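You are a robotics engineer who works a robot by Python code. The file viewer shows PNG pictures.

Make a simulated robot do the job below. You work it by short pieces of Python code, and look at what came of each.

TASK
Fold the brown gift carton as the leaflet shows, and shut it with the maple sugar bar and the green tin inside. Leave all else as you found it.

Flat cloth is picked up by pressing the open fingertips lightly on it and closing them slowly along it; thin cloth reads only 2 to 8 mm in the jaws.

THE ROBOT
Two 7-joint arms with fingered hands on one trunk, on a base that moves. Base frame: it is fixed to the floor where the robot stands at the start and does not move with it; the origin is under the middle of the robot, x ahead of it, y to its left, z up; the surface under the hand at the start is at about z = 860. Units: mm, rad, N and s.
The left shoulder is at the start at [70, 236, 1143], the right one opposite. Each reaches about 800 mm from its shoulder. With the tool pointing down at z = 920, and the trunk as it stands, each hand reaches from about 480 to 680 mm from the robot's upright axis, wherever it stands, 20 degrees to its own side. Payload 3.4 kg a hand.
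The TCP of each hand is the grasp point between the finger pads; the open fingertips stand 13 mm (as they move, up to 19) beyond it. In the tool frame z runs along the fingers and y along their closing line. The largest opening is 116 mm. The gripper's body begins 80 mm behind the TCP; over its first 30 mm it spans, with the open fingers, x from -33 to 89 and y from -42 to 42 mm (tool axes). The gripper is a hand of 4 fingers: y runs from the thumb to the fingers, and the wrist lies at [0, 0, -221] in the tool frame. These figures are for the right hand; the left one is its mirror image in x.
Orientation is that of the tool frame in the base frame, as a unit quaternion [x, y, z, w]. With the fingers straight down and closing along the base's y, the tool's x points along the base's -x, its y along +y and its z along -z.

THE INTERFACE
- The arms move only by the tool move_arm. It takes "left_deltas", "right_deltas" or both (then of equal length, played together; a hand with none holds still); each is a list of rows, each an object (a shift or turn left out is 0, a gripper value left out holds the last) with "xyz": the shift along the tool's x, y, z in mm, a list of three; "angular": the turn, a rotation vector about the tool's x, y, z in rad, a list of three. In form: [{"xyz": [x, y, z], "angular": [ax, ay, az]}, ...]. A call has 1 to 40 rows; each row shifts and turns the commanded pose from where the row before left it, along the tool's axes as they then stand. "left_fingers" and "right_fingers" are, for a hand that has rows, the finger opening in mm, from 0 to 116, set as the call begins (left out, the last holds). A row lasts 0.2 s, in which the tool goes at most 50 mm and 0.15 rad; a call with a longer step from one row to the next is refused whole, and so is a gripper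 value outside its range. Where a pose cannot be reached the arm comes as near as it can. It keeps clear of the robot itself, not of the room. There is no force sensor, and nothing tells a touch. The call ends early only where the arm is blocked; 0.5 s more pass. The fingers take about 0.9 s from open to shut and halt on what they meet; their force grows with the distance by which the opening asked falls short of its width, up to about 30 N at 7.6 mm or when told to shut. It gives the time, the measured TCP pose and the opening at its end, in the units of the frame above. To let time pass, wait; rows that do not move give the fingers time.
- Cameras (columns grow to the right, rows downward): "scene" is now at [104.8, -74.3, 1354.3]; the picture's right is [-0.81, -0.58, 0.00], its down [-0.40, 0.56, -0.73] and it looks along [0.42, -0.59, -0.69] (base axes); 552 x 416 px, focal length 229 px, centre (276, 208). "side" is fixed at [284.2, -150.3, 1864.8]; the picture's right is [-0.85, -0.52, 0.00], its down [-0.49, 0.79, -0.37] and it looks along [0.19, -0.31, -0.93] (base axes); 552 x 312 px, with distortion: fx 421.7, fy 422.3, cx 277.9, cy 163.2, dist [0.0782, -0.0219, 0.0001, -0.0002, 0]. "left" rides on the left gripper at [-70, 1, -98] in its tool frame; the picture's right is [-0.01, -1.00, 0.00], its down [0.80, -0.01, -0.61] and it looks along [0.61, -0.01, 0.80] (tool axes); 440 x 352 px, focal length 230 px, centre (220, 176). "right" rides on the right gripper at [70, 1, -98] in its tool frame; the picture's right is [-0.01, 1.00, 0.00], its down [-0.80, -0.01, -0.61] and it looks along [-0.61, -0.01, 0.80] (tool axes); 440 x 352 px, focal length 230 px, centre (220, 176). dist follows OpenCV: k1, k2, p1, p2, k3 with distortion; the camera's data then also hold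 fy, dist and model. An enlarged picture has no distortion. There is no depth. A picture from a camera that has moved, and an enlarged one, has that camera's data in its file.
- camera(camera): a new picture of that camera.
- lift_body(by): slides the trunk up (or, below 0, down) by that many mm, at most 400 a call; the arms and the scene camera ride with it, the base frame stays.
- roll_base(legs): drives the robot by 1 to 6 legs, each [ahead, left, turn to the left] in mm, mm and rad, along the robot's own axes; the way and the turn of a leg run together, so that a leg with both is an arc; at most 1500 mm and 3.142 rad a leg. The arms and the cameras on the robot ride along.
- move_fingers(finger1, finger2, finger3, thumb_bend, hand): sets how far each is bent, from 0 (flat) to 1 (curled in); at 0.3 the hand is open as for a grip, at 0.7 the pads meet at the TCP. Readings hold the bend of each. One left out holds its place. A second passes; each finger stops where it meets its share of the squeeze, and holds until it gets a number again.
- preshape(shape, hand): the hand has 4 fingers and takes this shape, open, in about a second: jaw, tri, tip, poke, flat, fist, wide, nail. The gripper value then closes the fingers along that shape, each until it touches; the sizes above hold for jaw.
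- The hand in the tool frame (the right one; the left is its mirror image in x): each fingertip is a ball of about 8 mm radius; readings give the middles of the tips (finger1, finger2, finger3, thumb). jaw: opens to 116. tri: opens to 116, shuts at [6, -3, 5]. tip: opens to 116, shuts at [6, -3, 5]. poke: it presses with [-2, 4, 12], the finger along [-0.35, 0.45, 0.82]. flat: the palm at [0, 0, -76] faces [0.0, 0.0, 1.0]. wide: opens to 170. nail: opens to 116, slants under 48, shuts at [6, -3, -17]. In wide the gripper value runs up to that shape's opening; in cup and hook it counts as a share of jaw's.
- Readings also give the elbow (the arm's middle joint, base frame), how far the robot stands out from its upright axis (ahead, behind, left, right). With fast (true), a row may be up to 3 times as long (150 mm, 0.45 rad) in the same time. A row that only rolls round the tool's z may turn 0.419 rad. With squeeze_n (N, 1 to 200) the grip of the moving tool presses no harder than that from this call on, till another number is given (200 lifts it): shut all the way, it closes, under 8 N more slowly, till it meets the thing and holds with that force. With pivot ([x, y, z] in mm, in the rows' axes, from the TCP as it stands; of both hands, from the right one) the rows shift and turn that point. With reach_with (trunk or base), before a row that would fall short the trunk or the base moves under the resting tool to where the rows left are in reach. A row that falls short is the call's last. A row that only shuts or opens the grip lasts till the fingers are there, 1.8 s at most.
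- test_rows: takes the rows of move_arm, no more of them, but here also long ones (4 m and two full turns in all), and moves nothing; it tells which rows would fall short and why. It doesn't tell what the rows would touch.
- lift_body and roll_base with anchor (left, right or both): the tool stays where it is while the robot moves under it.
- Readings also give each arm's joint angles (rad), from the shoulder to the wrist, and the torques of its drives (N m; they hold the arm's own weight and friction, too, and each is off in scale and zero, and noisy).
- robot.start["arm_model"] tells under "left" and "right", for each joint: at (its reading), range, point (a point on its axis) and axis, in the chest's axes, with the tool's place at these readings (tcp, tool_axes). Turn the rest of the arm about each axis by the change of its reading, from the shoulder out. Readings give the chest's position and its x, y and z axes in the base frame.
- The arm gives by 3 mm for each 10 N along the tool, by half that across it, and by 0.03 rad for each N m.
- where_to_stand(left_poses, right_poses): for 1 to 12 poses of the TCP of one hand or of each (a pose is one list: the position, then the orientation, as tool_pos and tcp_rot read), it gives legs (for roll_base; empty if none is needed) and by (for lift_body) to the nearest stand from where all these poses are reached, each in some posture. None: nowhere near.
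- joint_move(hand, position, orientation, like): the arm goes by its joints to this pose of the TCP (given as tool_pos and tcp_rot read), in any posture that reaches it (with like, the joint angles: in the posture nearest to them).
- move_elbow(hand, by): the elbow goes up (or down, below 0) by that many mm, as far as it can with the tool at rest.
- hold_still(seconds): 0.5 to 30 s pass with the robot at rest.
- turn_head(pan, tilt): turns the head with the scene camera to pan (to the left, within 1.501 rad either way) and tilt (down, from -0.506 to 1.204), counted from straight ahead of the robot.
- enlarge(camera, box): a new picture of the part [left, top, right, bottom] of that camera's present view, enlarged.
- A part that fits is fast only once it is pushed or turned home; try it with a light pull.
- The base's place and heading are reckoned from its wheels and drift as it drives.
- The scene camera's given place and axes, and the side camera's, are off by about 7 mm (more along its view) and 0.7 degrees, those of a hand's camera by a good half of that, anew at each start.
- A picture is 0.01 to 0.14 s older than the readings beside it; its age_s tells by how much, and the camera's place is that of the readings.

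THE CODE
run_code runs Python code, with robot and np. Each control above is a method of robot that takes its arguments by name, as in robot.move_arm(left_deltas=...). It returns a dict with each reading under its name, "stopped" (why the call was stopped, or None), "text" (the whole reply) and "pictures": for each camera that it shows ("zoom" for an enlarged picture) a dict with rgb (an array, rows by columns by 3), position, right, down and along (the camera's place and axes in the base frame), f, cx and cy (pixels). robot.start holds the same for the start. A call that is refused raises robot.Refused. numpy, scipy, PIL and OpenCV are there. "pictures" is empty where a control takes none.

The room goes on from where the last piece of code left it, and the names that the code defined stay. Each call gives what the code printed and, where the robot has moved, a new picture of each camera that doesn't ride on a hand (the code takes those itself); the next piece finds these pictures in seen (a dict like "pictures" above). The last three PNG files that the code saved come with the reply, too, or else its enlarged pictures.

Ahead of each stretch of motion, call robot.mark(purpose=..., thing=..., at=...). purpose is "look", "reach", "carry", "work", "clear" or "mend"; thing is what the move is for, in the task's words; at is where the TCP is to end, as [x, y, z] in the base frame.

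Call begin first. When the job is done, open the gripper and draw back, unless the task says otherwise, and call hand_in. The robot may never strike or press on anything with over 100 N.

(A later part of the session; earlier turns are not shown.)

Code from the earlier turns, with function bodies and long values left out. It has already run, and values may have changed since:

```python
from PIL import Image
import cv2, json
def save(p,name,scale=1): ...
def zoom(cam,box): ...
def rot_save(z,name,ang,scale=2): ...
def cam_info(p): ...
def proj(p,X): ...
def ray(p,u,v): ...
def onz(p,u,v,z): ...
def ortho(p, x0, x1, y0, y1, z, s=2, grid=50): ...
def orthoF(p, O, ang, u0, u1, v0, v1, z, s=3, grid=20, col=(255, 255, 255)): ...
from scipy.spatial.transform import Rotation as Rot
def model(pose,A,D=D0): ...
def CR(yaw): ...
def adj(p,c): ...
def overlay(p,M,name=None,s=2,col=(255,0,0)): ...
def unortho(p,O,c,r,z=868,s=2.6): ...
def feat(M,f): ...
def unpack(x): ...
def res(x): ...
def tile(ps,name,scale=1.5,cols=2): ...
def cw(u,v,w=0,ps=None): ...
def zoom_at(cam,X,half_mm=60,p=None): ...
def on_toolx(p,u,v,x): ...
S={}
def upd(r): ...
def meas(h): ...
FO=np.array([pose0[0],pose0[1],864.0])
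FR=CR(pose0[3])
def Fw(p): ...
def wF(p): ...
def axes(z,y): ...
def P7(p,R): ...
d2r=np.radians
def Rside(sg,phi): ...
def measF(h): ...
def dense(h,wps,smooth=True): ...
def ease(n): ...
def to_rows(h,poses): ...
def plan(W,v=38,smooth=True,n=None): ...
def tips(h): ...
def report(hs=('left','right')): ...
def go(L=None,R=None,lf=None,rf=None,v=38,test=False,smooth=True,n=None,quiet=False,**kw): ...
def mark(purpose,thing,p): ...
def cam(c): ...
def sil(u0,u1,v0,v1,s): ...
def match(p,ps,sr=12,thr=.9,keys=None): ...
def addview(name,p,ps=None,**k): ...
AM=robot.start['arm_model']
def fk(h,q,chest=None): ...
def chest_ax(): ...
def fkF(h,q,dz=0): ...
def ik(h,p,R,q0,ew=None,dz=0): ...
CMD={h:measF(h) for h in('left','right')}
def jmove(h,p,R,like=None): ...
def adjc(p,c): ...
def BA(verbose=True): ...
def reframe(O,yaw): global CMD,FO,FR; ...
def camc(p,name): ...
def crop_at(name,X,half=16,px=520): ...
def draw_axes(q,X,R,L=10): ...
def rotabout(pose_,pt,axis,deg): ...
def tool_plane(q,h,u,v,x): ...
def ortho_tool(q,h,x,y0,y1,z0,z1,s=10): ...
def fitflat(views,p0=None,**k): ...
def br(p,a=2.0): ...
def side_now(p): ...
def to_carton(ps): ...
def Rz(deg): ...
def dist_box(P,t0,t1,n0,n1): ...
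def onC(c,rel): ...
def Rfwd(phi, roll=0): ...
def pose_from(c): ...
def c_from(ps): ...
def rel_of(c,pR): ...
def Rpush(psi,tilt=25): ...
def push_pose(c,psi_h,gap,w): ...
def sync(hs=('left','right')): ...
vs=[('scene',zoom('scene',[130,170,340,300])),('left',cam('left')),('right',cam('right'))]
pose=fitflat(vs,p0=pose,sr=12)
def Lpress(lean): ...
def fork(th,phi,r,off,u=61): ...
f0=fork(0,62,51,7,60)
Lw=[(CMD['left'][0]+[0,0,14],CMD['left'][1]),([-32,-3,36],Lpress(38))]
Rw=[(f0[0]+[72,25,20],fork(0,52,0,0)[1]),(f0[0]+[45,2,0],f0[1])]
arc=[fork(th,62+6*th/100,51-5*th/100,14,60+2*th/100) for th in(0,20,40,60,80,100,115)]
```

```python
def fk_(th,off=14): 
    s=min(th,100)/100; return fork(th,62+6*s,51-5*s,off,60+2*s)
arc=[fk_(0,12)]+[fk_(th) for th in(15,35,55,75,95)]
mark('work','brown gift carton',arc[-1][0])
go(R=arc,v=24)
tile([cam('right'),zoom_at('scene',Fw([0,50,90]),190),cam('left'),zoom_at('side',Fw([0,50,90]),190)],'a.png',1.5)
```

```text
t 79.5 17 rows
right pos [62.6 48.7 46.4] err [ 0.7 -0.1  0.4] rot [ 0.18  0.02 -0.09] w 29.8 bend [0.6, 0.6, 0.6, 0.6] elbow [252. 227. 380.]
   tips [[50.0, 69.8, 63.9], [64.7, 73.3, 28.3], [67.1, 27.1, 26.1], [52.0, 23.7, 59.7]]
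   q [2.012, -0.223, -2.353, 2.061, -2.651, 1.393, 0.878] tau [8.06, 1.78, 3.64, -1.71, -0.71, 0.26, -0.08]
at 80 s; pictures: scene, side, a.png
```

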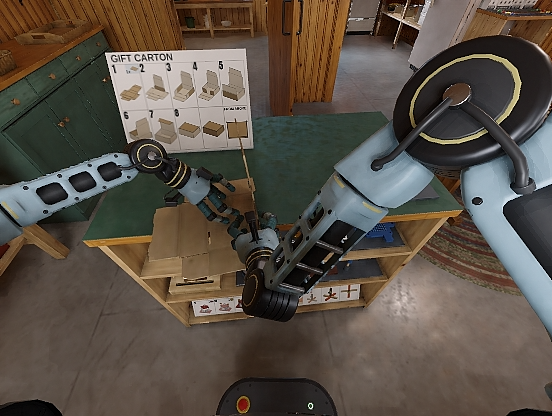

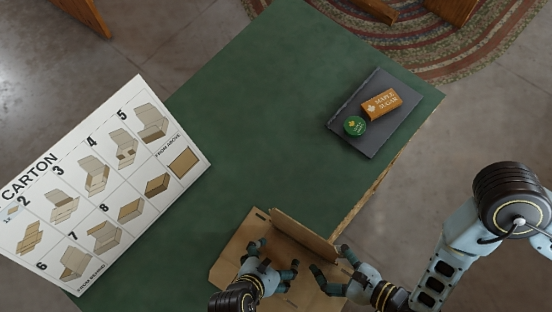

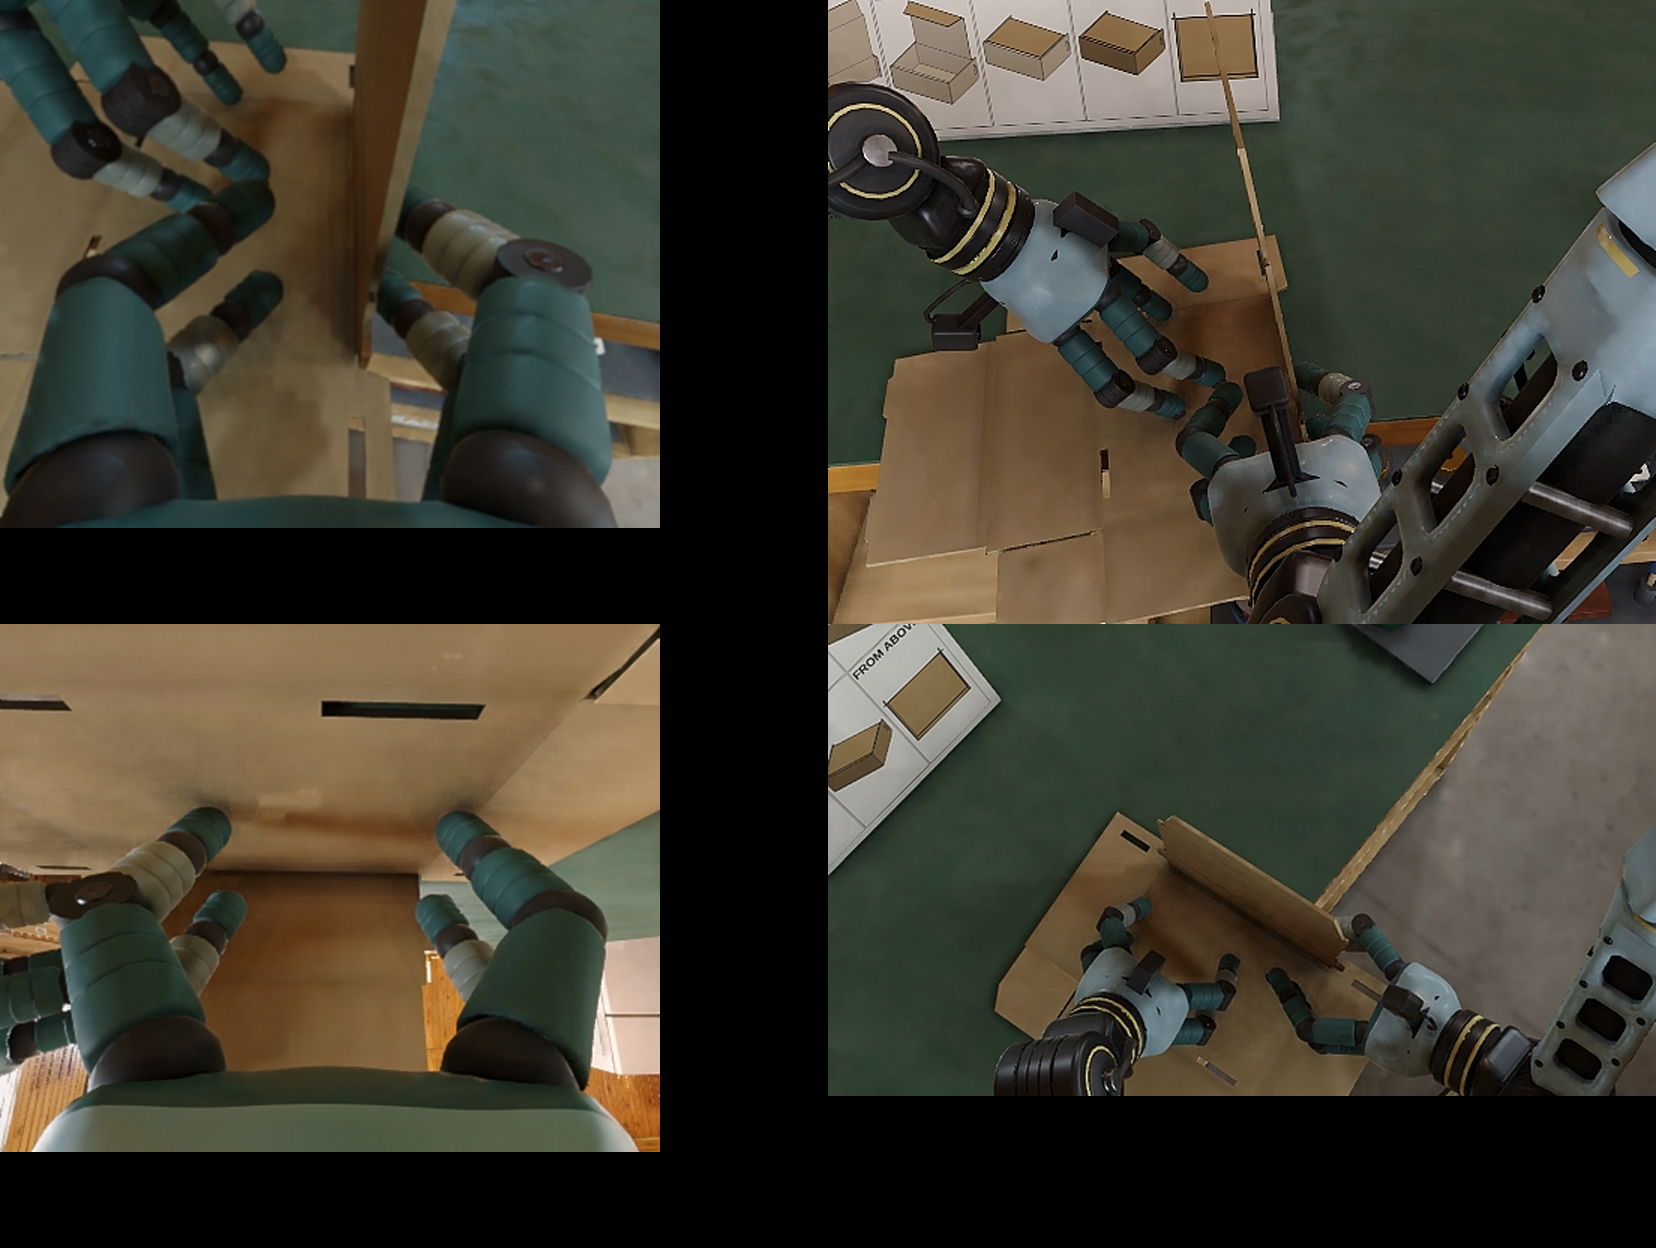

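```python
def orthoP(p,O,ex,ey,x0,x1,y0,y1,s=3,grid=20,gain=1.0):
    xs=x0+(np.arange(int((x1-x0)*s))+.5)/s; ys=y1-(np.arange(int((y1-y0)*s))+.5)/s
    X,Y=np.meshgrid(xs,ys); P=(np.array(O,float)+X[...,None]*np.array(ex,float)+Y[...,None]*np.array(ey,float))@FR.T+FO
    uv=proj(p,P).astype(np.float32); im=cv2.convertScaleAbs(cv2.remap(np.ascontiguousarray(p['rgb']),uv[...,0]-.5,uv[...,1]-.5,cv2.INTER_CUBIC),alpha=gain)
    ov=im.copy()
    for y in range(int(np.ceil(y0/grid))*grid,int(y1)+1,grid):
        r=int((y1-y)*s); cv2.line(ov,(0,r),(im.shape[1],r),(255,255,255),1)
        for I in(im,ov): cv2.putText(I,str(y),(2,r-2),0,.4,(255,255,0),1)
    for x in range(int(np.ceil(x0/grid))*grid,int(x1)+1,grid):
        c=int((x-x0)*s); cv2.line(ov,(c,0),(c,im.shape[0]),(255,255,255),1)
        for I in(im,ov): cv2.putText(I,str(x),(c+2,12),0,.4,(255,255,0),1)
    return cv2.addWeighted(im,.7,ov,.3,0)
def profile(name=None):
    z=camc(zoom_at('scene',Fw([83,60,130]),135),'scene'); r=camc(cam('right'),'right')
    return orthoP(z,[83,0,0],[0,1,0],[0,0,1],-40,160,-10,260,3,20,1.3),orthoP(r,[85,0,0],[0,1,0],[0,0,1],30,110,-10,125,6,10,1.5)
a1,b1=profile()
mark('work','brown gift carton',fk_(80)[0])
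go(R=[fk_(104)],v=10,quiet=True)
a2,b2=profile()
go(R=[fk_(90,8),fk_(82,0)],v=14)
a3,b3=profile()
tile([a1,a2,a3],'a.png',1,3); tile([b1,b2,b3],'b.png',1,3)
```

```text
t 83.1 8 rows
right pos [61.6 73.5 47. ] err [-0.   0.1 -0.6] rot [ 0.25 -0.1   0.07] w 29.2 bend [0.6, 0.6, 0.6, 0.6] elbow [247. 281. 356.]
   tips [[51.3, 98.9, 58.6], [66.0, 93.5, 24.3], [64.4, 47.9, 31.7], [48.8, 52.8, 64.9]]
   q [1.899, -0.023, -2.314, 2.119, -2.786, 1.436, 0.955] tau [9.61, 1.97, 4.78, -1.43, -0.62, 0.52, -0.11]
at 83 s; pictures: scene, side, a.png, b.png
```

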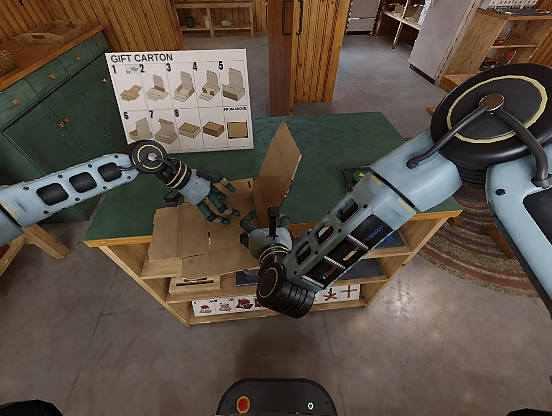

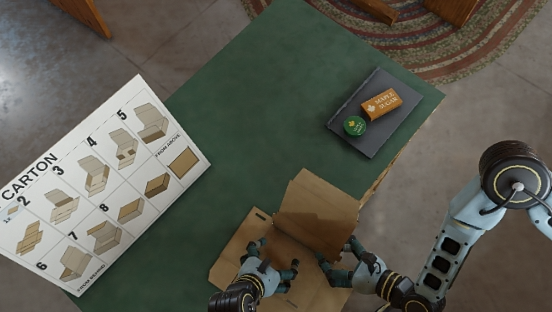

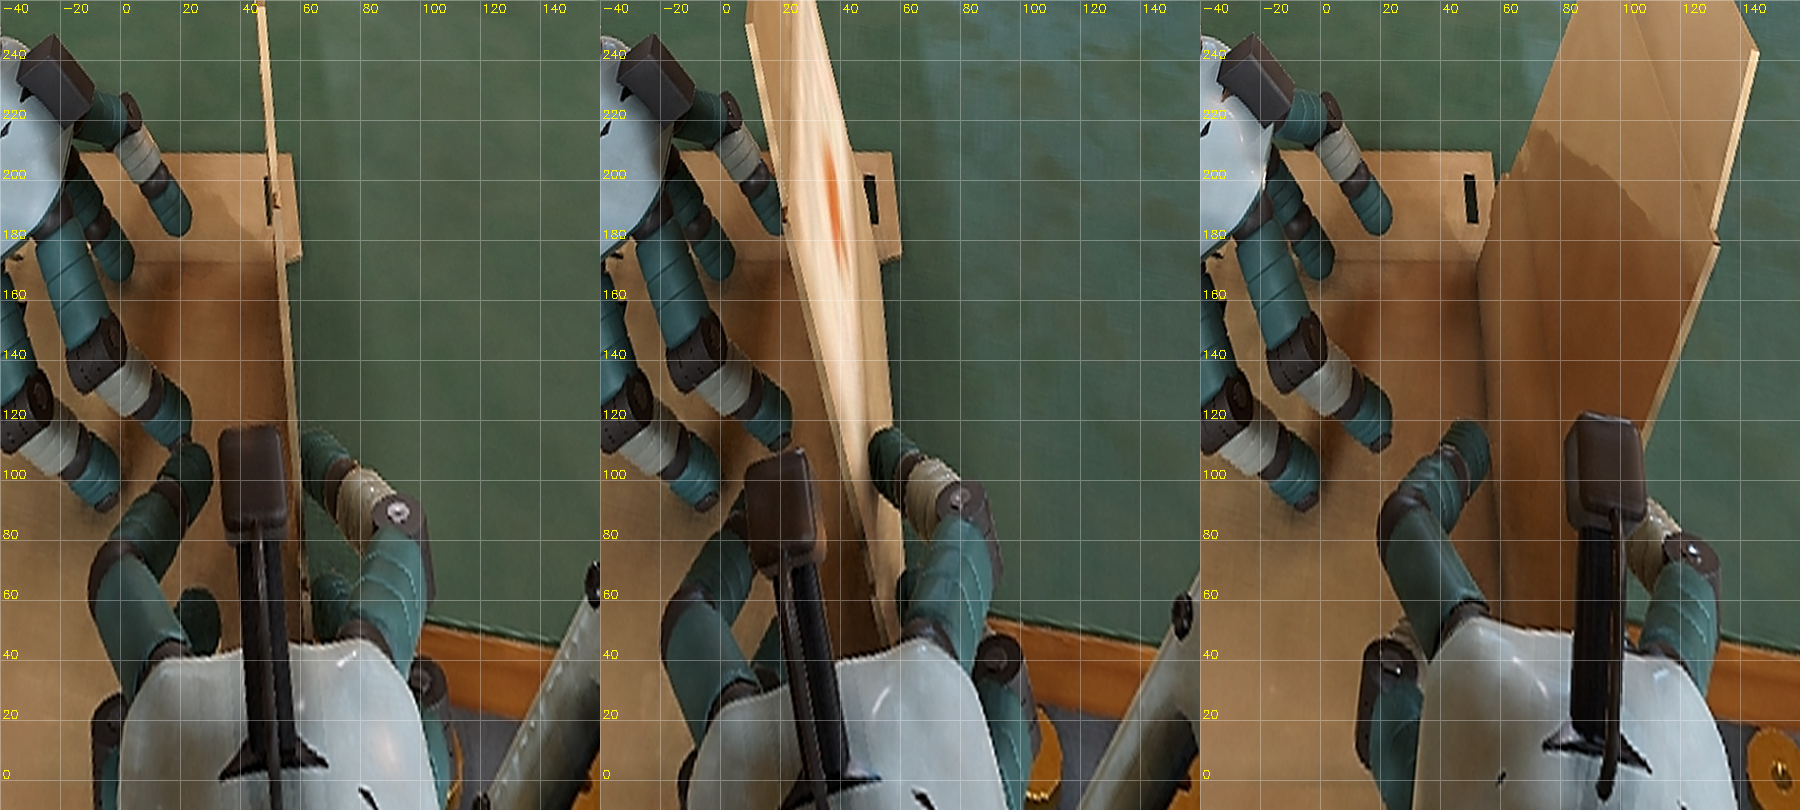

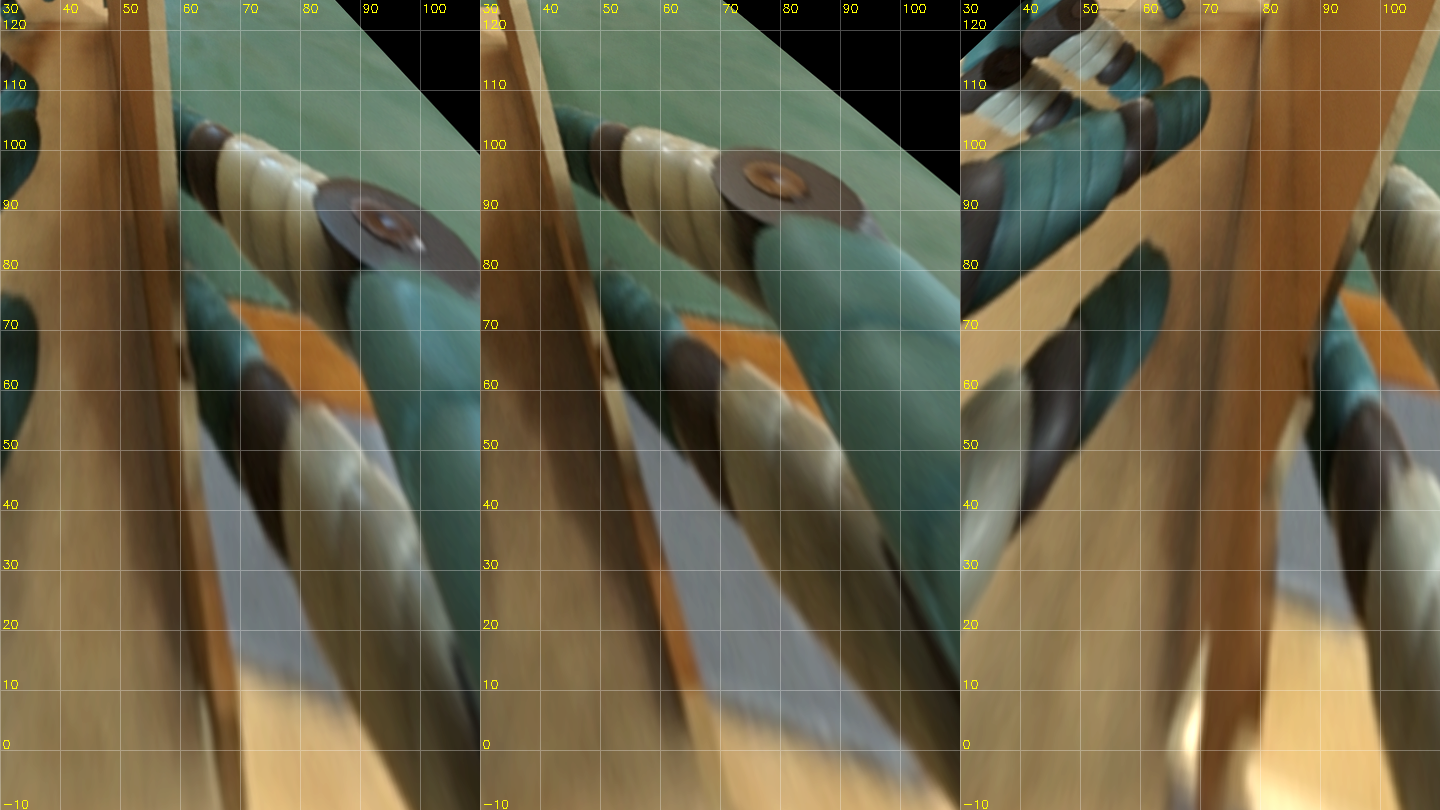

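```python
def Rcorner(a=36.6,i=25):
    a,i=d2r(a),d2r(i); return axes([-np.cos(a)*np.cos(i),-np.sin(a)*np.cos(i),-np.sin(i)],[-np.sin(a),np.cos(a),0])
RC=Rcorner()
def at_tip(R,tip,P): return np.array(P,float)-R@np.array(tip,float),R
TH=(19,-43.5,5)
out1=(CMD['right'][0]+[62,8,8],CMD['right'][1])
Rw=[out1,at_tip(RC,TH,[182,58,40]),at_tip(RC,TH,[176,55,-19])]
go(R=Rw+[at_tip(RC,TH,P) for P in([138,55,-19],[133,55,15],[116,55,50],[116,7,52],[93,7,54])],test=True)
mark('reach','brown gift carton',Rw[-1][0])
go(R=Rw[:1],v=28,quiet=True)
a4,b4=profile()
go(R=Rw[1:],rf=71,v=34)
a5,b5=profile()
tile([a4,a5,cv2.resize(cam('right')['rgb'],None,fx=1.35,fy=1.35)],'a.png',1,3)
```

```text
21 rows: right hand would fall short: row 7, 8, 9, 10, 11, 12, 13, 14, 15, 16, 17 (row 7: the arm would meet the robot's body; short by 8.0 mm and 0.087 rad; another posture of the arm reaches the last pose; with reach_with the robot looks for a place from which the rows are in reach)
right fingertips at the last pose, as now bent (base frame): [[284.0, -340.0, 914.0], [271.0, -349.0, 880.0], [244.0, -312.0, 880.0], [258.0, -302.0, 914.0]]
t 85.6 9 rows
right pos [146.9  91.3  53.4] err [-13.2  -6.1  87.5] rot [ -5.46  -0.22 -27.47] w 71.3 bend [0.45, 0.46, 0.46, 0.45] elbow [282. 202. 429.]
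   tips [[127.7, 134.6, 65.0], [143.3, 131.9, 30.1], [157.1, 46.9, 38.5], [141.1, 47.7, 73.0]]
   q [2.264, -0.298, -2.515, 2.478, -2.862, 1.449, 1.412] tau [7.67, 3.1, 1.6, -0.72, -0.26, 0.72, -0.06]
at 86 s; pictures: scene, side, a.png
```

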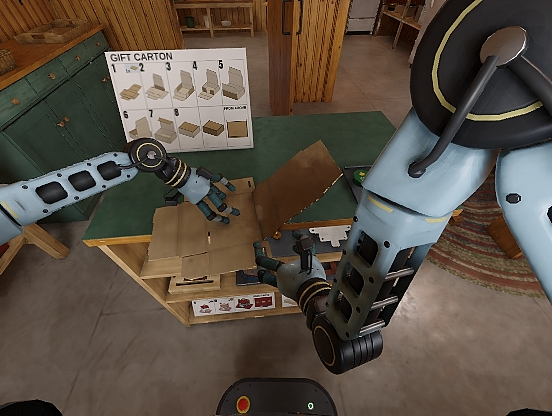

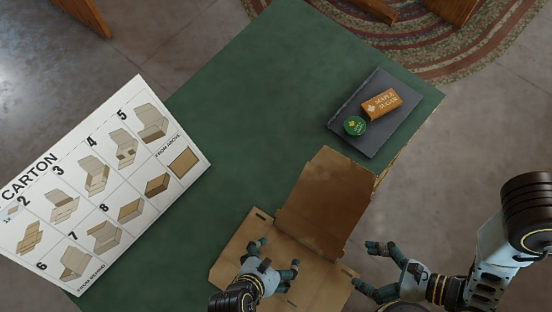

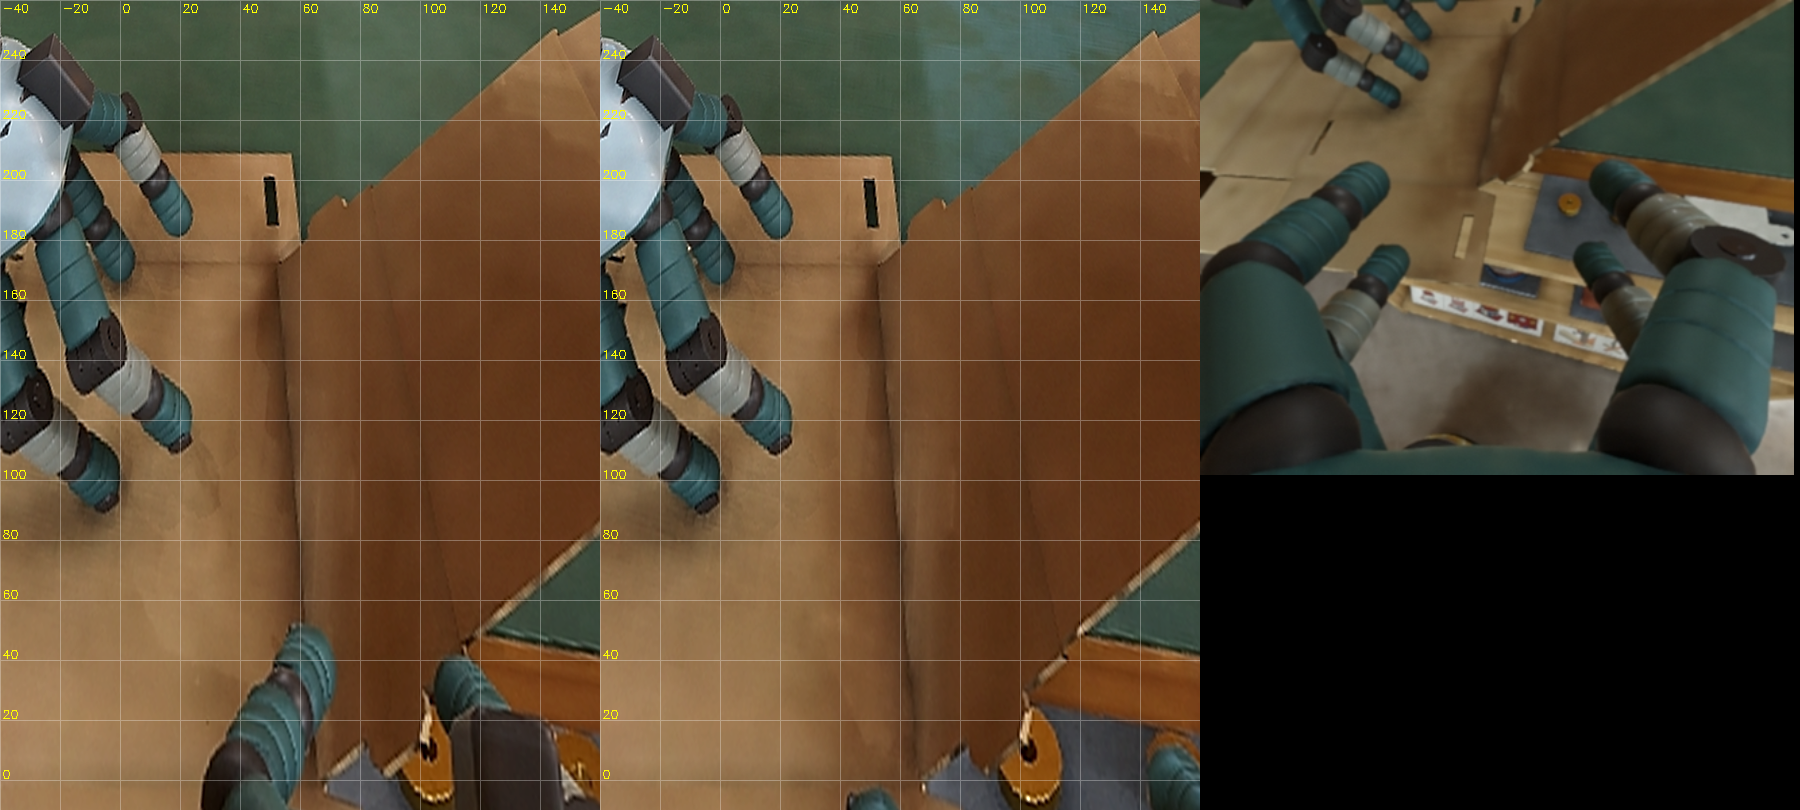

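```python
def cmd_probe(h):
    r=robot.test_rows(**{h+'_deltas':[{'xyz':[0,0,0]}]}); print(r['text']); print([Fw(t).round(0).tolist() for t in tips(h)])
cmd_probe('right'); sync(['right'])
print('shoulder',fkF('right',S['right_joint angles'])[2][1],'chest',wF(S['chest position']))
def postures(h,p,R,n=60,dz=0,seed=0):
    rg=np.array(AM[h]['range']); rs=np.random.RandomState(seed); out=[]
    for k in range(n):
        q,e,el=ik(h,p,R,rs.uniform(rg[:,0],rg[:,1]),dz=dz)
        if e<2: out.append((el[2],q,el,np.minimum(q-rg[:,0],rg[:,1]-q).min()))
    out.sort(key=lambda x:x[0]); return out
for P in([176,55,-19],[93,7,54]):
    print(P)
    for _,q,el,m in postures('right',*at_tip(RC,TH,P),n=24): print('  ',q.round(2),el.round(0),round(m,2))
```

```text
every row is in reach
right fingertips at the last pose, as now bent (base frame): [[207.0, -411.0, 924.0], [192.0, -409.0, 890.0], [181.0, -324.0, 897.0], [196.0, -324.0, 932.0]]
[[207.0, -412.0, 925.0], [191.0, -409.0, 890.0], [180.0, -323.0, 898.0], [196.0, -325.0, 933.0]]
shoulder [510.271 241.879 283.313] chest [518.71   -1.578 282.623]
[176, 55, -19]
   [-0.47  0.27 -0.37  2.28  0.65 -0.74  0.93] [618. 281.  34.] 0.23
   [-0.46  0.29 -0.38  2.28 -2.5   0.73 -2.19] [617. 285.  34.] 0.23
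   [-0.54  0.04 -0.27  2.28 -2.46  0.88 -2.45] [625. 218.  35.] 0.23
   [-0.43  0.35 -0.41  2.28 -2.52  0.69 -2.11] [613. 303.  36.] 0.23
   [-0.55  0.   -0.26  2.28 -2.45  0.9  -2.49] [625. 207.  36.] 0.23
   [-0.24  0.65 -0.62  2.28 -2.73  0.54 -1.64] [578. 381.  56.] 0.13
   [-0.24  0.65 -0.62  2.28  0.41 -0.54  1.5 ] [578. 382.  56.] 0.23
   [-0.23  0.66 -0.64  2.28  0.4  -0.53  1.53] [575. 385.  58.] 0.23
   [-0.21  0.67 -0.65  2.28 -2.76  0.52 -1.58] [573. 389.  60.] 0.1
   [-0.63 -0.39 -0.13  2.28  0.65 -1.13  0.31] [606. 107.  63.] 0.01
   [-0.15  0.74 -0.72  2.28 -2.84  0.5  -1.44] [561. 405.  68.] 0.02
   [-0.14  0.74 -0.73  2.28  0.29 -0.5   1.72] [560. 406.  69.] 0.23
   [ 0.03  0.85 -0.91  2.28  0.1  -0.47  2.02] [535. 433.  87.] 0.23
   [ 0.21  0.93 -1.1   2.28 -0.08 -0.47  2.3 ] [510. 452. 106.] 0.23
   [ 0.72  0.99 -1.62  2.28 -0.41 -0.54  2.86] [452. 476. 152.] 0.14
   [ 1.22  0.9  -2.13  2.28 -0.6  -0.67 -2.99] [391. 476. 204.] 0.01
[93, 7, 54]
   [-0.12 -0.02 -0.48  2.18  0.4  -1.04  1.11] [512. 223.   9.] 0.34
   [-0.18 -0.15 -0.42  2.18 -2.76  1.09 -2.16] [518. 188.  14.] 0.1
   [ 0.04  0.24 -0.62  2.18  0.41 -0.93  1.42] [489. 297.  15.] 0.34
   [-0.19 -0.17 -0.41  2.18 -2.76  1.1  -2.18] [519. 182.  15.] 0.1
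   [ 0.11  0.32 -0.68  2.18  0.4  -0.9   1.53] [478. 321.  22.] 0.34
   [ 0.15  0.36 -0.72  2.18 -2.75  0.88 -1.55] [472. 334.  27.] 0.11
   [ 0.18  0.4  -0.75  2.18 -2.76  0.86 -1.5 ] [467. 344.  32.] 0.11
   [-0.28 -0.39 -0.34  2.18  0.33 -1.18  0.73] [524. 123.  36.] 0.01
   [ 0.26  0.47 -0.83  2.18 -2.77  0.82 -1.38] [454. 365.  44.] 0.09
   [ 0.29  0.49 -0.86  2.18  0.36 -0.81  1.8 ] [450. 372.  49.] 0.34
   [ 0.34  0.53 -0.91  2.18  0.34 -0.79  1.88] [442. 383.  57.] 0.34
   [ 0.43  0.58 -0.99  2.18 -2.82  0.77 -1.16] [431. 397.  71.] 0.04
   [ 0.44  0.59 -1.01  2.18 -2.83  0.76 -1.14] [429. 399.  73.] 0.04
   [ 0.44  0.59 -1.01  2.18  0.31 -0.76  2.  ] [429. 399.  73.] 0.34
   [ 1.12  0.72 -1.66  2.18  0.05 -0.67  2.76] [355. 446. 183.] 0.24
   [ 1.56  0.61 -2.1   2.18 -0.15 -0.68 -2.99] [313. 432. 266.] 0.01
at 86 s; pictures: scene, side
```

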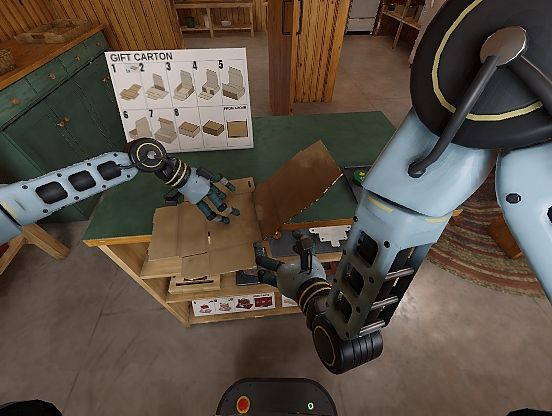

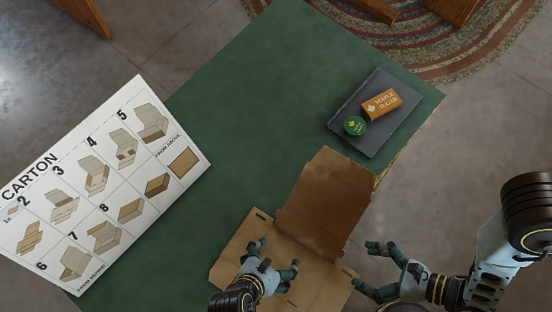

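```python
def handpts(p,R,h='right',half=43.5):
    sx=1 if h=='right' else -1
    P=[(x,y,5) for x in(19,-19) for y in(half,-half)]+[(x,y,-42) for x in(19,-19) for y in(60,-60)]+[(sx*89,0,-98),(0,0,-221)]
    return p+np.array(P)@R.T
def jpath(h,q1,n=11):
    q0=np.array(S[h+'_joint angles'])
    for s in np.linspace(0,1,n):
        p,R,pts=fkF(h,q0+(q1-q0)*s); H=handpts(p,R,h); print(round(s,1),'tcp',p.round(0),'z',R[:,2].round(2),'min',H.min(0).round(0),'max',H.max(0).round(0),'elbow',pts[3].round(0))
for P in([190,58,20],[215,70,40]):
    tg=at_tip(RC,TH,P); q,e,el=ik('right',*tg,np.array([-.3,.55,-.55,2.28,.5,-.6,1.3])); print(P,q.round(2),e,el); jpath('right',q)
```

```text
[190, 58, 20] [-0.37  0.57 -0.48  2.43  0.48 -0.69  1.37] 0.00013087430201215634 [602.587 358.73   52.292]
0.0 tcp [148.  90.  54.] z [-0.9  -0.18 -0.39] min [129.  38.  31.] max [347. 157. 174.] elbow [281. 200. 429.]
0.1 tcp [255.  55. -33.] z [-0.6  -0.13 -0.79] min [232.  -2. -59.] max [387. 123. 142.] elbow [252. 226. 375.]
0.2 tcp [393.  -1. -49.] z [-0.09 -0.23 -0.97] min [321. -52. -64.] max [439.  69. 166.] elbow [237. 250. 314.]
0.3 tcp [508. -66.  21.] z [ 0.41 -0.43 -0.81] min [ 411. -110.    3.] max [551.  28. 199.] elbow [239. 271. 248.]
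0.4 tcp [ 553. -117.  150.] z [ 0.68 -0.64 -0.36] min [ 403. -156.  105.] max [590.  24. 229.] elbow [258. 289. 184.]
0.5 tcp [ 507. -136.  284.] z [ 0.6  -0.78  0.17] min [ 374. -170.  192.] max [547.  36. 323.] elbow [294. 305. 125.]
0.6 tcp [ 391. -118.  363.] z [ 0.22 -0.81  0.55] min [ 342. -148.  242.] max [450.  61. 405.] elbow [345. 318.  77.]
0.7 tcp [256. -68. 355.] z [-0.27 -0.74  0.62] min [ 235. -104.  219.] max [368.  95. 394.] elbow [406. 329.  44.]
0.8 tcp [156.  -5. 266.] z [-0.67 -0.63  0.38] min [126. -45. 181.] max [304. 135. 308.] elbow [473. 339.  29.]
0.9 tcp [127.  55. 133.] z [-0.83 -0.56 -0.02] min [97. 13. 95.] max [311. 178. 218.] elbow [540. 348.  32.]
1.0 tcp [174. 100.   5.] z [-0.73 -0.54 -0.42] min [138.  58. -14.] max [335. 220. 127.] elbow [603. 359.  52.]
[215, 70, 40] [ 0.25  1.13 -1.11  2.5  -0.11 -0.5   2.44] 12.97608056489993 [521.998 483.076 151.895]
0.0 tcp [148.  90.  54.] z [-0.9  -0.18 -0.39] min [129.  38.  31.] max [347. 157. 174.] elbow [281. 200. 429.]
0.1 tcp [219.  82. -18.] z [-0.68 -0.09 -0.73] min [193.  24. -46.] max [368. 149. 144.] elbow [257. 241. 391.]
0.2 tcp [314.  52. -53.] z [-0.29 -0.14 -0.95] min [272.   1. -73.] max [379. 124. 156.] elbow [245. 281. 345.]
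0.3 tcp [404.   4. -37.] z [ 0.12 -0.31 -0.94] min [337. -34. -50.] max [461. 108. 172.] elbow [247. 319. 294.]
0.4 tcp [459. -48.  23.] z [ 0.41 -0.55 -0.72] min [369. -75.  -7.] max [502.  78. 183.] elbow [262. 354. 243.]
0.5 tcp [461. -88. 103.] z [ 0.48 -0.79 -0.38] min [ 354. -105.   58.] max [503.  86. 187.] elbow [292. 385. 197.]
0.6 tcp [ 411. -102.  170.] z [ 0.32 -0.95 -0.05] min [ 340. -114.  109.] max [462. 107. 234.] elbow [332. 411. 160.]
0.7 tcp [328. -84. 197.] z [-0.01 -0.99  0.14] min [294. -95. 129.] max [415. 135. 253.] elbow [381. 434. 136.]
0.8 tcp [246. -36. 173.] z [-0.38 -0.92  0.12] min [204. -59. 113.] max [343. 167. 225.] elbow [432. 454. 126.]
0.9 tcp [194.  33. 105.] z [-0.65 -0.76 -0.09] min [155.  -2.  72.] max [337. 201. 198.] elbow [481. 470. 132.]
1.0 tcp [191. 112.  16.] z [-0.73 -0.55 -0.41] min [155.  70.  -4.] max [351. 234. 137.] elbow [522. 483. 152.]
at 86 s; pictures: none, as the robot has not moved
```

```python
for P in([186,58,30],):
    tg=at_tip(RC,TH,P)
    for qq in([-.46,.29,-.38,2.28,-2.5,.73,-2.19],[-.55,0,-.26,2.28,-2.45,.9,-2.49]):
        q,e,el=ik('right',*tg,np.array(qq)); print(P,q.round(2),e,el); jpath('right',q)
# margins of that branch along the job
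for P in([138,55,-19],[116,55,50],[116,7,52],[93,7,54]):
    q,e,el=ik('right',*at_tip(RC,TH,P),np.array([-.3,.1,-.4,2.2,-2.6,.9,-2.1])); print(P,q.round(2),round(e,1),el.round(0))
```

```text
[186, 58, 30] [-0.47  0.27 -0.35  2.45 -2.56  0.88 -2.1 ] 0.00018736526618756146 [620.428 281.424  34.646]
0.0 tcp [148.  90.  54.] z [-0.9  -0.18 -0.39] min [129.  38.  31.] max [347. 157. 174.] elbow [281. 200. 429.]
0.1 tcp [234.   1.  11.] z [-0.73 -0.36 -0.59] min [204. -44. -13.] max [394.  80. 141.] elbow [251. 218. 372.]
0.2 tcp [313. -79.  23.] z [-0.52 -0.54 -0.66] min [ 274. -121.   -5.] max [428.  41. 168.] elbow [237. 234. 308.]
0.3 tcp [ 363. -140.   74.] z [-0.34 -0.71 -0.61] min [ 320. -176.   42.] max [438.  18. 210.] elbow [239. 246. 241.]
0.4 tcp [ 372. -174.  143.] z [-0.24 -0.84 -0.49] min [ 326. -203.  106.] max [438.  12. 256.] elbow [258. 257. 175.]
0.5 tcp [ 342. -178.  203.] z [-0.23 -0.92 -0.33] min [ 294. -202.  164.] max [409.  24. 306.] elbow [294. 264. 116.]
0.6 tcp [ 285. -156.  234.] z [-0.3  -0.93 -0.2 ] min [ 239. -176.  195.] max [355.  50. 329.] elbow [344. 269.  66.]
0.7 tcp [ 221. -110.  225.] z [-0.43 -0.89 -0.14] min [ 177. -136.  187.] max [317.  87. 317.] elbow [406. 273.  31.]
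0.8 tcp [171. -48. 177.] z [-0.58 -0.8  -0.16] min [130. -79. 143.] max [299. 129. 274.] elbow [477. 275.  13.]
0.9 tcp [152.  24. 101.] z [-0.68 -0.68 -0.27] min [114. -12.  73.] max [303. 175. 211.] elbow [550. 278.  14.]
1.0 tcp [170. 100.  15.] z [-0.73 -0.54 -0.42] min [134.  58.  -4.] max [331. 220. 137.] elbow [620. 281.  35.]
[186, 58, 30] [-0.57 -0.02 -0.27  2.45 -2.54  1.04 -2.38] 0.0001917652249060834 [627.05  200.332  38.034]
0.0 tcp [148.  90.  54.] z [-0.9  -0.18 -0.39] min [129.  38.  31.] max [347. 157. 174.] elbow [281. 200. 429.]
0.1 tcp [242.  -6.   9.] z [-0.72 -0.37 -0.59] min [211. -50. -13.] max [401.  76. 139.] elbow [251. 210. 369.]
0.2 tcp [332. -90.  25.] z [-0.5  -0.57 -0.66] min [ 291. -132.   -1.] max [442.  35. 170.] elbow [237. 217. 303.]
0.3 tcp [ 391. -154.   86.] z [-0.31 -0.74 -0.6 ] min [ 346. -189.   55.] max [460.  10. 219.] elbow [240. 222. 235.]
0.4 tcp [ 405. -189.  169.] z [-0.19 -0.87 -0.45] min [ 353. -216.  133.] max [472.   3. 283.] elbow [260. 224. 170.]
0.5 tcp [ 372. -193.  243.] z [-0.18 -0.95 -0.27] min [ 319. -213.  206.] max [440.  16. 346.] elbow [296. 223. 112.]
0.6 tcp [ 305. -168.  284.] z [-0.26 -0.96 -0.12] min [ 256. -185.  247.] max [376.  44. 377.] elbow [347. 220.  63.]
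0.7 tcp [ 228. -119.  277.] z [-0.41 -0.91 -0.05] min [ 183. -143.  239.] max [318.  83. 364.] elbow [409. 215.  29.]
0.8 tcp [166. -53. 219.] z [-0.57 -0.82 -0.08] min [124. -83. 186.] max [292. 128. 312.] elbow [480. 210.  12.]
0.9 tcp [143.  23. 124.] z [-0.69 -0.69 -0.22] min [105. -13.  97.] max [295. 175. 231.] elbow [555. 205.  15.]
1.0 tcp [170. 100.  15.] z [-0.73 -0.54 -0.42] min [134.  58.  -4.] max [331. 220. 137.] elbow [627. 200.  38.]
[138, 55, -19] [-0.33  0.2  -0.37  2.18 -2.49  0.8  -2.21] 0.0 [580. 271.  19.]
[116, 55, 50] [-0.19  0.12 -0.36  2.28 -2.58  1.04 -2.07] 0.0 [539. 258.  10.]
[116, 7, 52] [-0.2   0.   -0.49  2.25 -2.76  1.03 -2.04] 0.0 [536. 223.  10.]
[93, 7, 54] [-0.12 -0.03 -0.47  2.18 -2.74  1.04 -2.03] 0.0 [512. 221.   9.]
at 86 s; pictures: none, as the robot has not moved
```

```python
def seq(a,i,half,flip=False):
    R=Rcorner(a,i); tip=(19,-half,5)
    if flip: R=R@Rz(180); tip=(-19,half,5)
    dv=2*half*np.cos(d2r(a)); v1=125-dv; v2=77-dv
    return [at_tip(R,tip,P) for P in([178,v1,45],[174,v1,-22],[140,v1,-22],[133,v1,15],[116,v1,50],[116,v2,52],[93,v2,54])]
def tst(**W):
    out=plan({{'L':'left','R':'right'}[k]:w for k,w in W.items()},38); r=robot.test_rows(**{h+'_deltas':o[1] for h,o in out.items()}); return r['text'].split('\n')[0]
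for a,i in((32,35),(37,35),(32,42),(37,45),(42,40),(40,50)):
    s=seq(a,i,54); print(a,i,tst(R=s))
    mid=(CMD['right'][0]+[10,10,10],Rcorner(a,65)); print('   via down',tst(R=[mid]+s)[:200])
```

```text
32 35 right hand would fall short: row 2, 3, 4, 5, 6, 7, 8, 9, 10, 11, 12 (row 2: the arm would meet the robot's body; short by 4.0 mm and 0.07 rad; another posture of the arm reaches the last pose; with reach_with the robot looks for a place from which the rows are in reach)
   via down right hand would fall short: row 2, 3, 4, 5, 6, 7, 8, 9, 10, 11, 12, 13, 14, 15, 16, 17, 18, 19, 20, 21, 22 (row 2: the arm would meet the robot's body; short by 3.0 mm and 0.07 rad; another posture o
37 35 right hand would fall short: row 2, 3, 4, 5, 6, 7, 8, 9, 10, 11, 12, 13 (row 2: the arm would meet the robot's body; short by 3.0 mm and 0.052 rad; another posture of the arm reaches the last pose; with reach_with the robot looks for a place from which the rows are in reach)
   via down right hand would fall short: row 2, 3, 4, 5, 6, 7, 8, 9, 10, 12, 13, 14, 15, 16, 17, 18, 19, 20, 21, 22 (row 2: the arm would meet the robot's body; short by 3.0 mm and 0.07 rad; another posture of th
32 42 right hand would fall short: row 2, 3, 4, 5, 6, 7, 8, 9, 10, 11, 12, 13 (row 2: joint 4, 5 at its end (1 is at the shoulder); short by 4.0 mm and 0.052 rad; another posture of the arm reaches the last pose; with reach_with the robot looks for a place from which the rows are in reach)
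   via down right hand would fall short: row 2, 3, 4, 5, 6, 7, 8, 9, 10, 11, 12, 13, 14, 15, 16, 17, 18, 19, 20 (row 2: the arm would meet the robot's body; short by 3.0 mm and 0.07 rad; another posture of the ar
37 45 right hand would fall short: row 2, 3, 4, 5, 6, 7, 8, 9, 10, 11, 12, 13, 14 (row 2: the arm would meet the robot's body; short by 3.0 mm and 0.052 rad; another posture of the arm reaches the last pose; with reach_with the robot looks for a place from which the rows are in reach)
   via down right hand would fall short: row 2, 3, 4, 5, 6, 7, 8, 9, 10, 12, 13, 14, 15, 16, 17, 18, 19, 20 (row 2: the arm would meet the robot's body; short by 3.0 mm and 0.07 rad; another posture of the arm re
42 40 right hand would fall short: row 2, 3, 4, 5, 6, 7, 8, 9, 10, 11, 12, 13, 14 (row 2: the arm would meet the robot's body; short by 2.0 mm and 0.07 rad; another posture of the arm reaches the last pose; with reach_with the robot looks for a place from which the rows are in reach)
   via down right hand would fall short: row 2, 3, 4, 5, 6, 7, 8, 9, 10, 11, 12, 13, 14, 15, 16, 17, 18, 19, 20, 21, 22 (row 2: the arm would meet the robot's body; short by 3.0 mm and 0.07 rad; another posture o
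40 50 right hand would fall short: row 2, 3, 4, 5, 6, 7, 8, 9, 10, 11, 12, 13, 14, 15 (row 2: joint 4, 5 at its end (1 is at the shoulder); short by 2.0 mm and 0.07 rad; another posture of the arm reaches the last pose; with reach_with the robot looks for a place from which the rows are in reach)
   via down right hand would fall short: row 2, 3, 4, 5, 6, 7, 8, 9, 10, 12, 13, 14, 15, 16, 17, 18, 19, 20 (row 2: the arm would meet the robot's body; short by 3.0 mm and 0.07 rad; another posture of the arm re
at 86 s; pictures: scene, side
```

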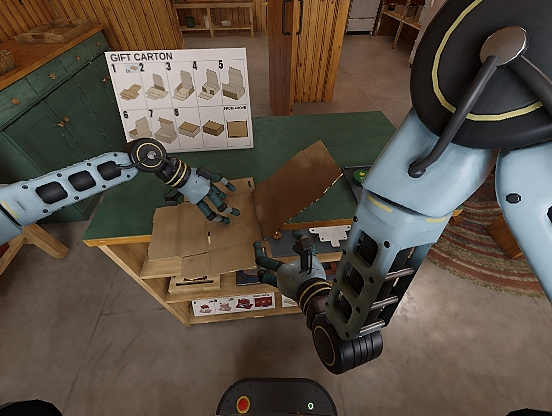

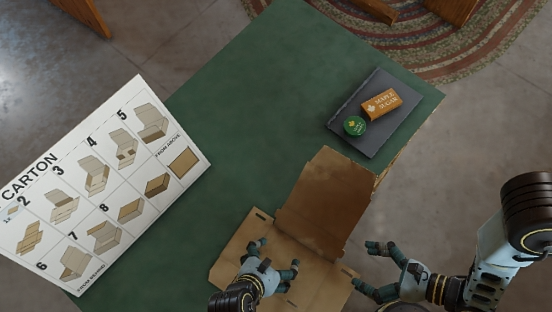

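```python
def ik_off(h,p,R,q0,ew,off): 
    q,e,el=ik(h,np.array(p)-off,R,q0,None if ew is None else ew-off[2]); return q,e,el+off
s=seq(33,30,52)
for off in([0,0,120],[110,0,0],[60,-140,0],[0,-160,80],[80,-120,80]):
    off=np.array(off,float); print('off',off)
    for k in(1,6):
        for ew in(130,210,290):
            q,e,el=ik_off('right',*s[k],np.array([.9,.7,-1.3,2,-2,1,-.5]),ew+off[2],off); print('   ',k,ew,q.round(2),round(e,1),el.round(0))
    q,e,el=ik_off('left',*CMD['left'],np.array(S['left_joint angles']),None,off); print('    L',q.round(2),round(e,1))
```

```text
off [  0.   0. 120.]
    1 130 [-0.24  0.48 -0.71  1.9  -2.85  0.35 -1.68] 0.2 [573. 340. 154.]
    1 210 [-0.24  0.48 -0.71  1.9  -2.85  0.35 -1.68] 0.3 [573. 340. 154.]
    1 290 [-0.24  0.48 -0.71  1.9  -2.85  0.35 -1.68] 0.4 [573. 340. 154.]
    6 130 [-0.08  0.16 -0.64  1.89 -2.85  0.7  -1.81] 0.2 [515. 268. 130.]
    6 210 [-0.08  0.16 -0.65  1.89 -2.85  0.7  -1.8 ] 0.4 [515. 269. 130.]
    6 290 [-0.07  0.17 -0.65  1.89 -2.85  0.7  -1.8 ] 0.5 [514. 270. 130.]
    L [ 1.08  0.8  -1.51  1.39 -1.27  0.78  0.55] 0.0
off [110.   0.   0.]
    1 130 [ 0.57  0.66 -1.17  1.96 -2.85  0.61 -1.  ] 0.3 [525. 416.  94.]
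    1 210 [ 0.59  0.66 -1.19  1.96 -2.85  0.6  -0.99] 1.1 [523. 418.  96.]
    1 290 [ 0.6   0.67 -1.2   1.96 -2.85  0.6  -0.97] 1.8 [521. 420.  99.]
    6 130 [ 0.91  0.41 -1.23  1.74 -2.64  0.73 -1.02] 0.0 [435. 376. 130.]
    6 210 [ 1.29  0.45 -1.66  1.74 -2.7   0.58 -0.55] 0.0 [403. 394. 210.]
    6 290 [ 1.57  0.39 -1.98  1.74 -2.85  0.5  -0.11] 0.2 [384. 383. 272.]
    L [ 1.33  0.54 -1.39  0.85 -1.15  1.17  0.39] 0.0
off [  60. -140.    0.]
    1 130 [ 0.12  1.02 -0.67  2.09 -2.23  0.4  -1.65] 0.0 [585. 330. 131.]
    1 210 [ 0.8   1.2  -1.45  2.09 -2.85  0.21 -0.78] 0.1 [540. 362. 199.]
    1 290 [ 0.81  1.2  -1.46  2.09 -2.85  0.21 -0.78] 0.5 [539. 362. 200.]
    6 130 [ 0.62  0.83 -0.9   2.   -2.29  0.65 -1.41] 0.0 [489. 315. 130.]
    6 210 [ 1.14  0.96 -1.51  2.   -2.44  0.42 -0.97] 0.0 [461. 343. 210.]
    6 290 [ 1.6   0.9  -2.03  2.   -2.85  0.3  -0.33] 0.1 [434. 341. 276.]
    L [ 1.36  0.32 -1.47  0.94 -1.26  1.01  0.7 ] 0.0
off [   0. -160.   80.]
    1 130 [-0.16  1.05 -0.63  1.99 -1.9   0.15 -2.15] 0.0 [567. 304. 211.]
    1 210 [ 0.08  1.16 -0.93  1.99 -2.85  0.04 -1.09] 0.2 [543. 323. 235.]
    1 290 [ 0.08  1.16 -0.93  1.99 -2.85  0.04 -1.09] 0.5 [542. 323. 235.]
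    6 130 [ 0.37  0.98 -0.94  2.04 -2.46  0.39 -1.37] 0.0 [487. 309. 210.]
    6 210 [ 0.81  1.07 -1.44  2.04 -2.85  0.29 -0.78] 0.2 [454. 330. 259.]
    6 290 [ 0.81  1.07 -1.45  2.04 -2.85  0.29 -0.78] 0.6 [453. 330. 260.]
    L [ 1.22  0.36 -1.56  1.15 -1.39  0.79  0.84] 0.0
off [  80. -120.   80.]
    1 130 [ 0.52  0.94 -1.26  1.81 -2.85  0.15 -0.98] 0.0 [545. 345. 210.]
    1 210 [ 0.52  0.94 -1.26  1.81 -2.85  0.15 -0.98] 0.3 [545. 346. 210.]
    1 290 [ 0.52  0.95 -1.27  1.81 -2.85  0.15 -0.97] 0.6 [545. 346. 211.]
    6 130 [ 0.75  0.75 -1.24  1.76 -2.48  0.4  -1.23] 0.0 [479. 321. 210.]
    6 210 [ 1.11  0.78 -1.67  1.76 -2.85  0.29 -0.61] 0.1 [447. 335. 265.]
    6 290 [ 1.11  0.78 -1.68  1.76 -2.85  0.29 -0.6 ] 0.6 [446. 335. 266.]
    L [ 1.23  0.19 -1.42  0.59 -1.21  0.99  0.4 ] 0.0
at 86 s; pictures: none, as the robot has not moved
```

```python
def fk_fast(h,Q):
    m=AM[h]; n=len(Q); R=np.tile(np.eye(3),(n,1,1)); t=np.zeros((n,3)); pts=[]
    for i in range(7):
        a=np.array(m['axis'][i]); a/=np.linalg.norm(a); pt=np.array(m['point'][i])
        pts.append(R@pt+t); Ri=Rot.from_rotvec(np.outer(Q[:,i]-m['at'][i],a)).as_matrix()
        t=t+np.einsum('nij,nj->ni',R,pt-Ri@pt); R=R@Ri
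    ca=FR.T@chest_ax(); cp=wF(S['chest position'])
    return (R@np.array(m['tcp'])+t)@ca.T+cp, ca@R@np.array(m['tool_axes']).T, [x@ca.T+cp for x in pts]
HP=np.array([(x,y,5) for x in(19,-19) for y in(50,-50)]+[(x,y,-42) for x in(19,-19) for y in(65,-65)]+[(89,0,-98),(0,0,-221),(0,0,-130)])
RC=Rcorner(34,27); HALF=48; TH=(19,-HALF,5)
tg=at_tip(RC,TH,[186,48,5]); qT,e,el=ik('right',*tg,np.array([-.3,.55,-.55,2.28,.5,-.6,1.3])); print(qT.round(2),e,el)
q0=np.array(S['right_joint angles']); rg=np.array(AM['right']['range']); ss=np.linspace(0,1,16)[:,None]
chest=wF(S['chest position']); fw=FR.T@chest_ax()[:,0]; lf_=FR.T@chest_ax()[:,1]
def cost(qa,show=False):
    c=0
    for a,b in((q0,qa),(qa,qT)):
        p,R,pts=fk_fast('right',a+(b-a)*ss); H=p[:,None]+np.einsum('nij,kj->nki',R,HP)
        c+=np.linalg.norm(np.diff(p,axis=0),axis=1).sum()+40*np.abs(b-a).max()
        c+=20*np.maximum(0,120-H[...,0]).sum()
        c+=20*(np.maximum(0,168-H[...,0])*(H[...,2]<22)*(H[...,1]<100)).sum()
        d=H-chest; c+=5*(np.maximum(0,175-d@fw)*(abs(d@lf_)<260)).sum()
        c+=10*np.maximum(0,min(p[0,2],p[-1,2])-35-p[:,2]).sum()
        if show:
            for k in range(0,16,3): print(p[k].round(0),R[k][:,2].round(2),H[k].min(0).round(0),'ahead of chest',(d[k]@fw).min().round(0),'elbow',pts[3][k].round(0))
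            print()
    return c
from scipy.optimize import differential_evolution
sol=differential_evolution(cost,list(zip(rg[:,0]+.1,rg[:,1]-.1)),maxiter=120,popsize=14,seed=1,polish=False,tol=1e-3)
qa=sol.x; print(qa.round(2),sol.fun); cost(qa,True)
```

```text
[-0.38  0.48 -0.51  2.4   0.37 -0.73  1.39] 0.00022016872145787044 [604.88  335.448  42.819]
[-0.19  2.03 -0.39  2.36 -0.49  0.66 -0.09] 836.1241361531759
[148.  90.  54.] [-0.9  -0.18 -0.39] [128.  33.  31.] ahead of chest 198.0 elbow [281. 200. 429.]
[239.  48.  -6.] [-0.51 -0.13 -0.85] [205. -13. -34.] ahead of chest 182.0 elbow [252. 328. 325.]
[295.  35.   4.] [ 0.   -0.42 -0.91] [234. -11. -20.] ahead of chest 178.0 elbow [324. 432. 214.]
[299.  90.  22.] [ 0.12 -0.73 -0.67] [227.  62.  -1.] ahead of chest 183.0 elbow [457. 494. 186.]
[299. 191.  23.] [-0.05 -0.8  -0.6 ] [234. 170.   2.] ahead of chest 201.0 elbow [552. 513. 268.]
[297. 256.  26.] [-0.09 -0.69 -0.71] [233. 228.   4.] ahead of chest 215.0 elbow [526. 495. 389.]

[297. 256.  26.] [-0.09 -0.69 -0.71] [233. 228.   4.] ahead of chest 215.0 elbow [526. 495. 389.]
[233. 210.  38.] [-0.42 -0.78 -0.46] [186. 173.  -0.] ahead of chest 257.0 elbow [545. 514. 307.]
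[184. 194.  42.] [-0.68 -0.68 -0.29] [158. 155. -10.] ahead of chest 252.0 elbow [565. 504. 223.]
[158. 185.  27.] [-0.82 -0.51 -0.26] [130. 159. -27.] ahead of chest 248.0 elbow [584. 469. 147.]
[155. 155.   1.] [-0.83 -0.43 -0.36] [122. 112. -46.] ahead of chest 237.0 elbow [598. 411.  85.]
[170.  95. -10.] [-0.74 -0.5  -0.45] [131.  46. -29.] ahead of chest 230.0 elbow [605. 335.  43.]
at 86 s; pictures: none, as the robot has not moved
```

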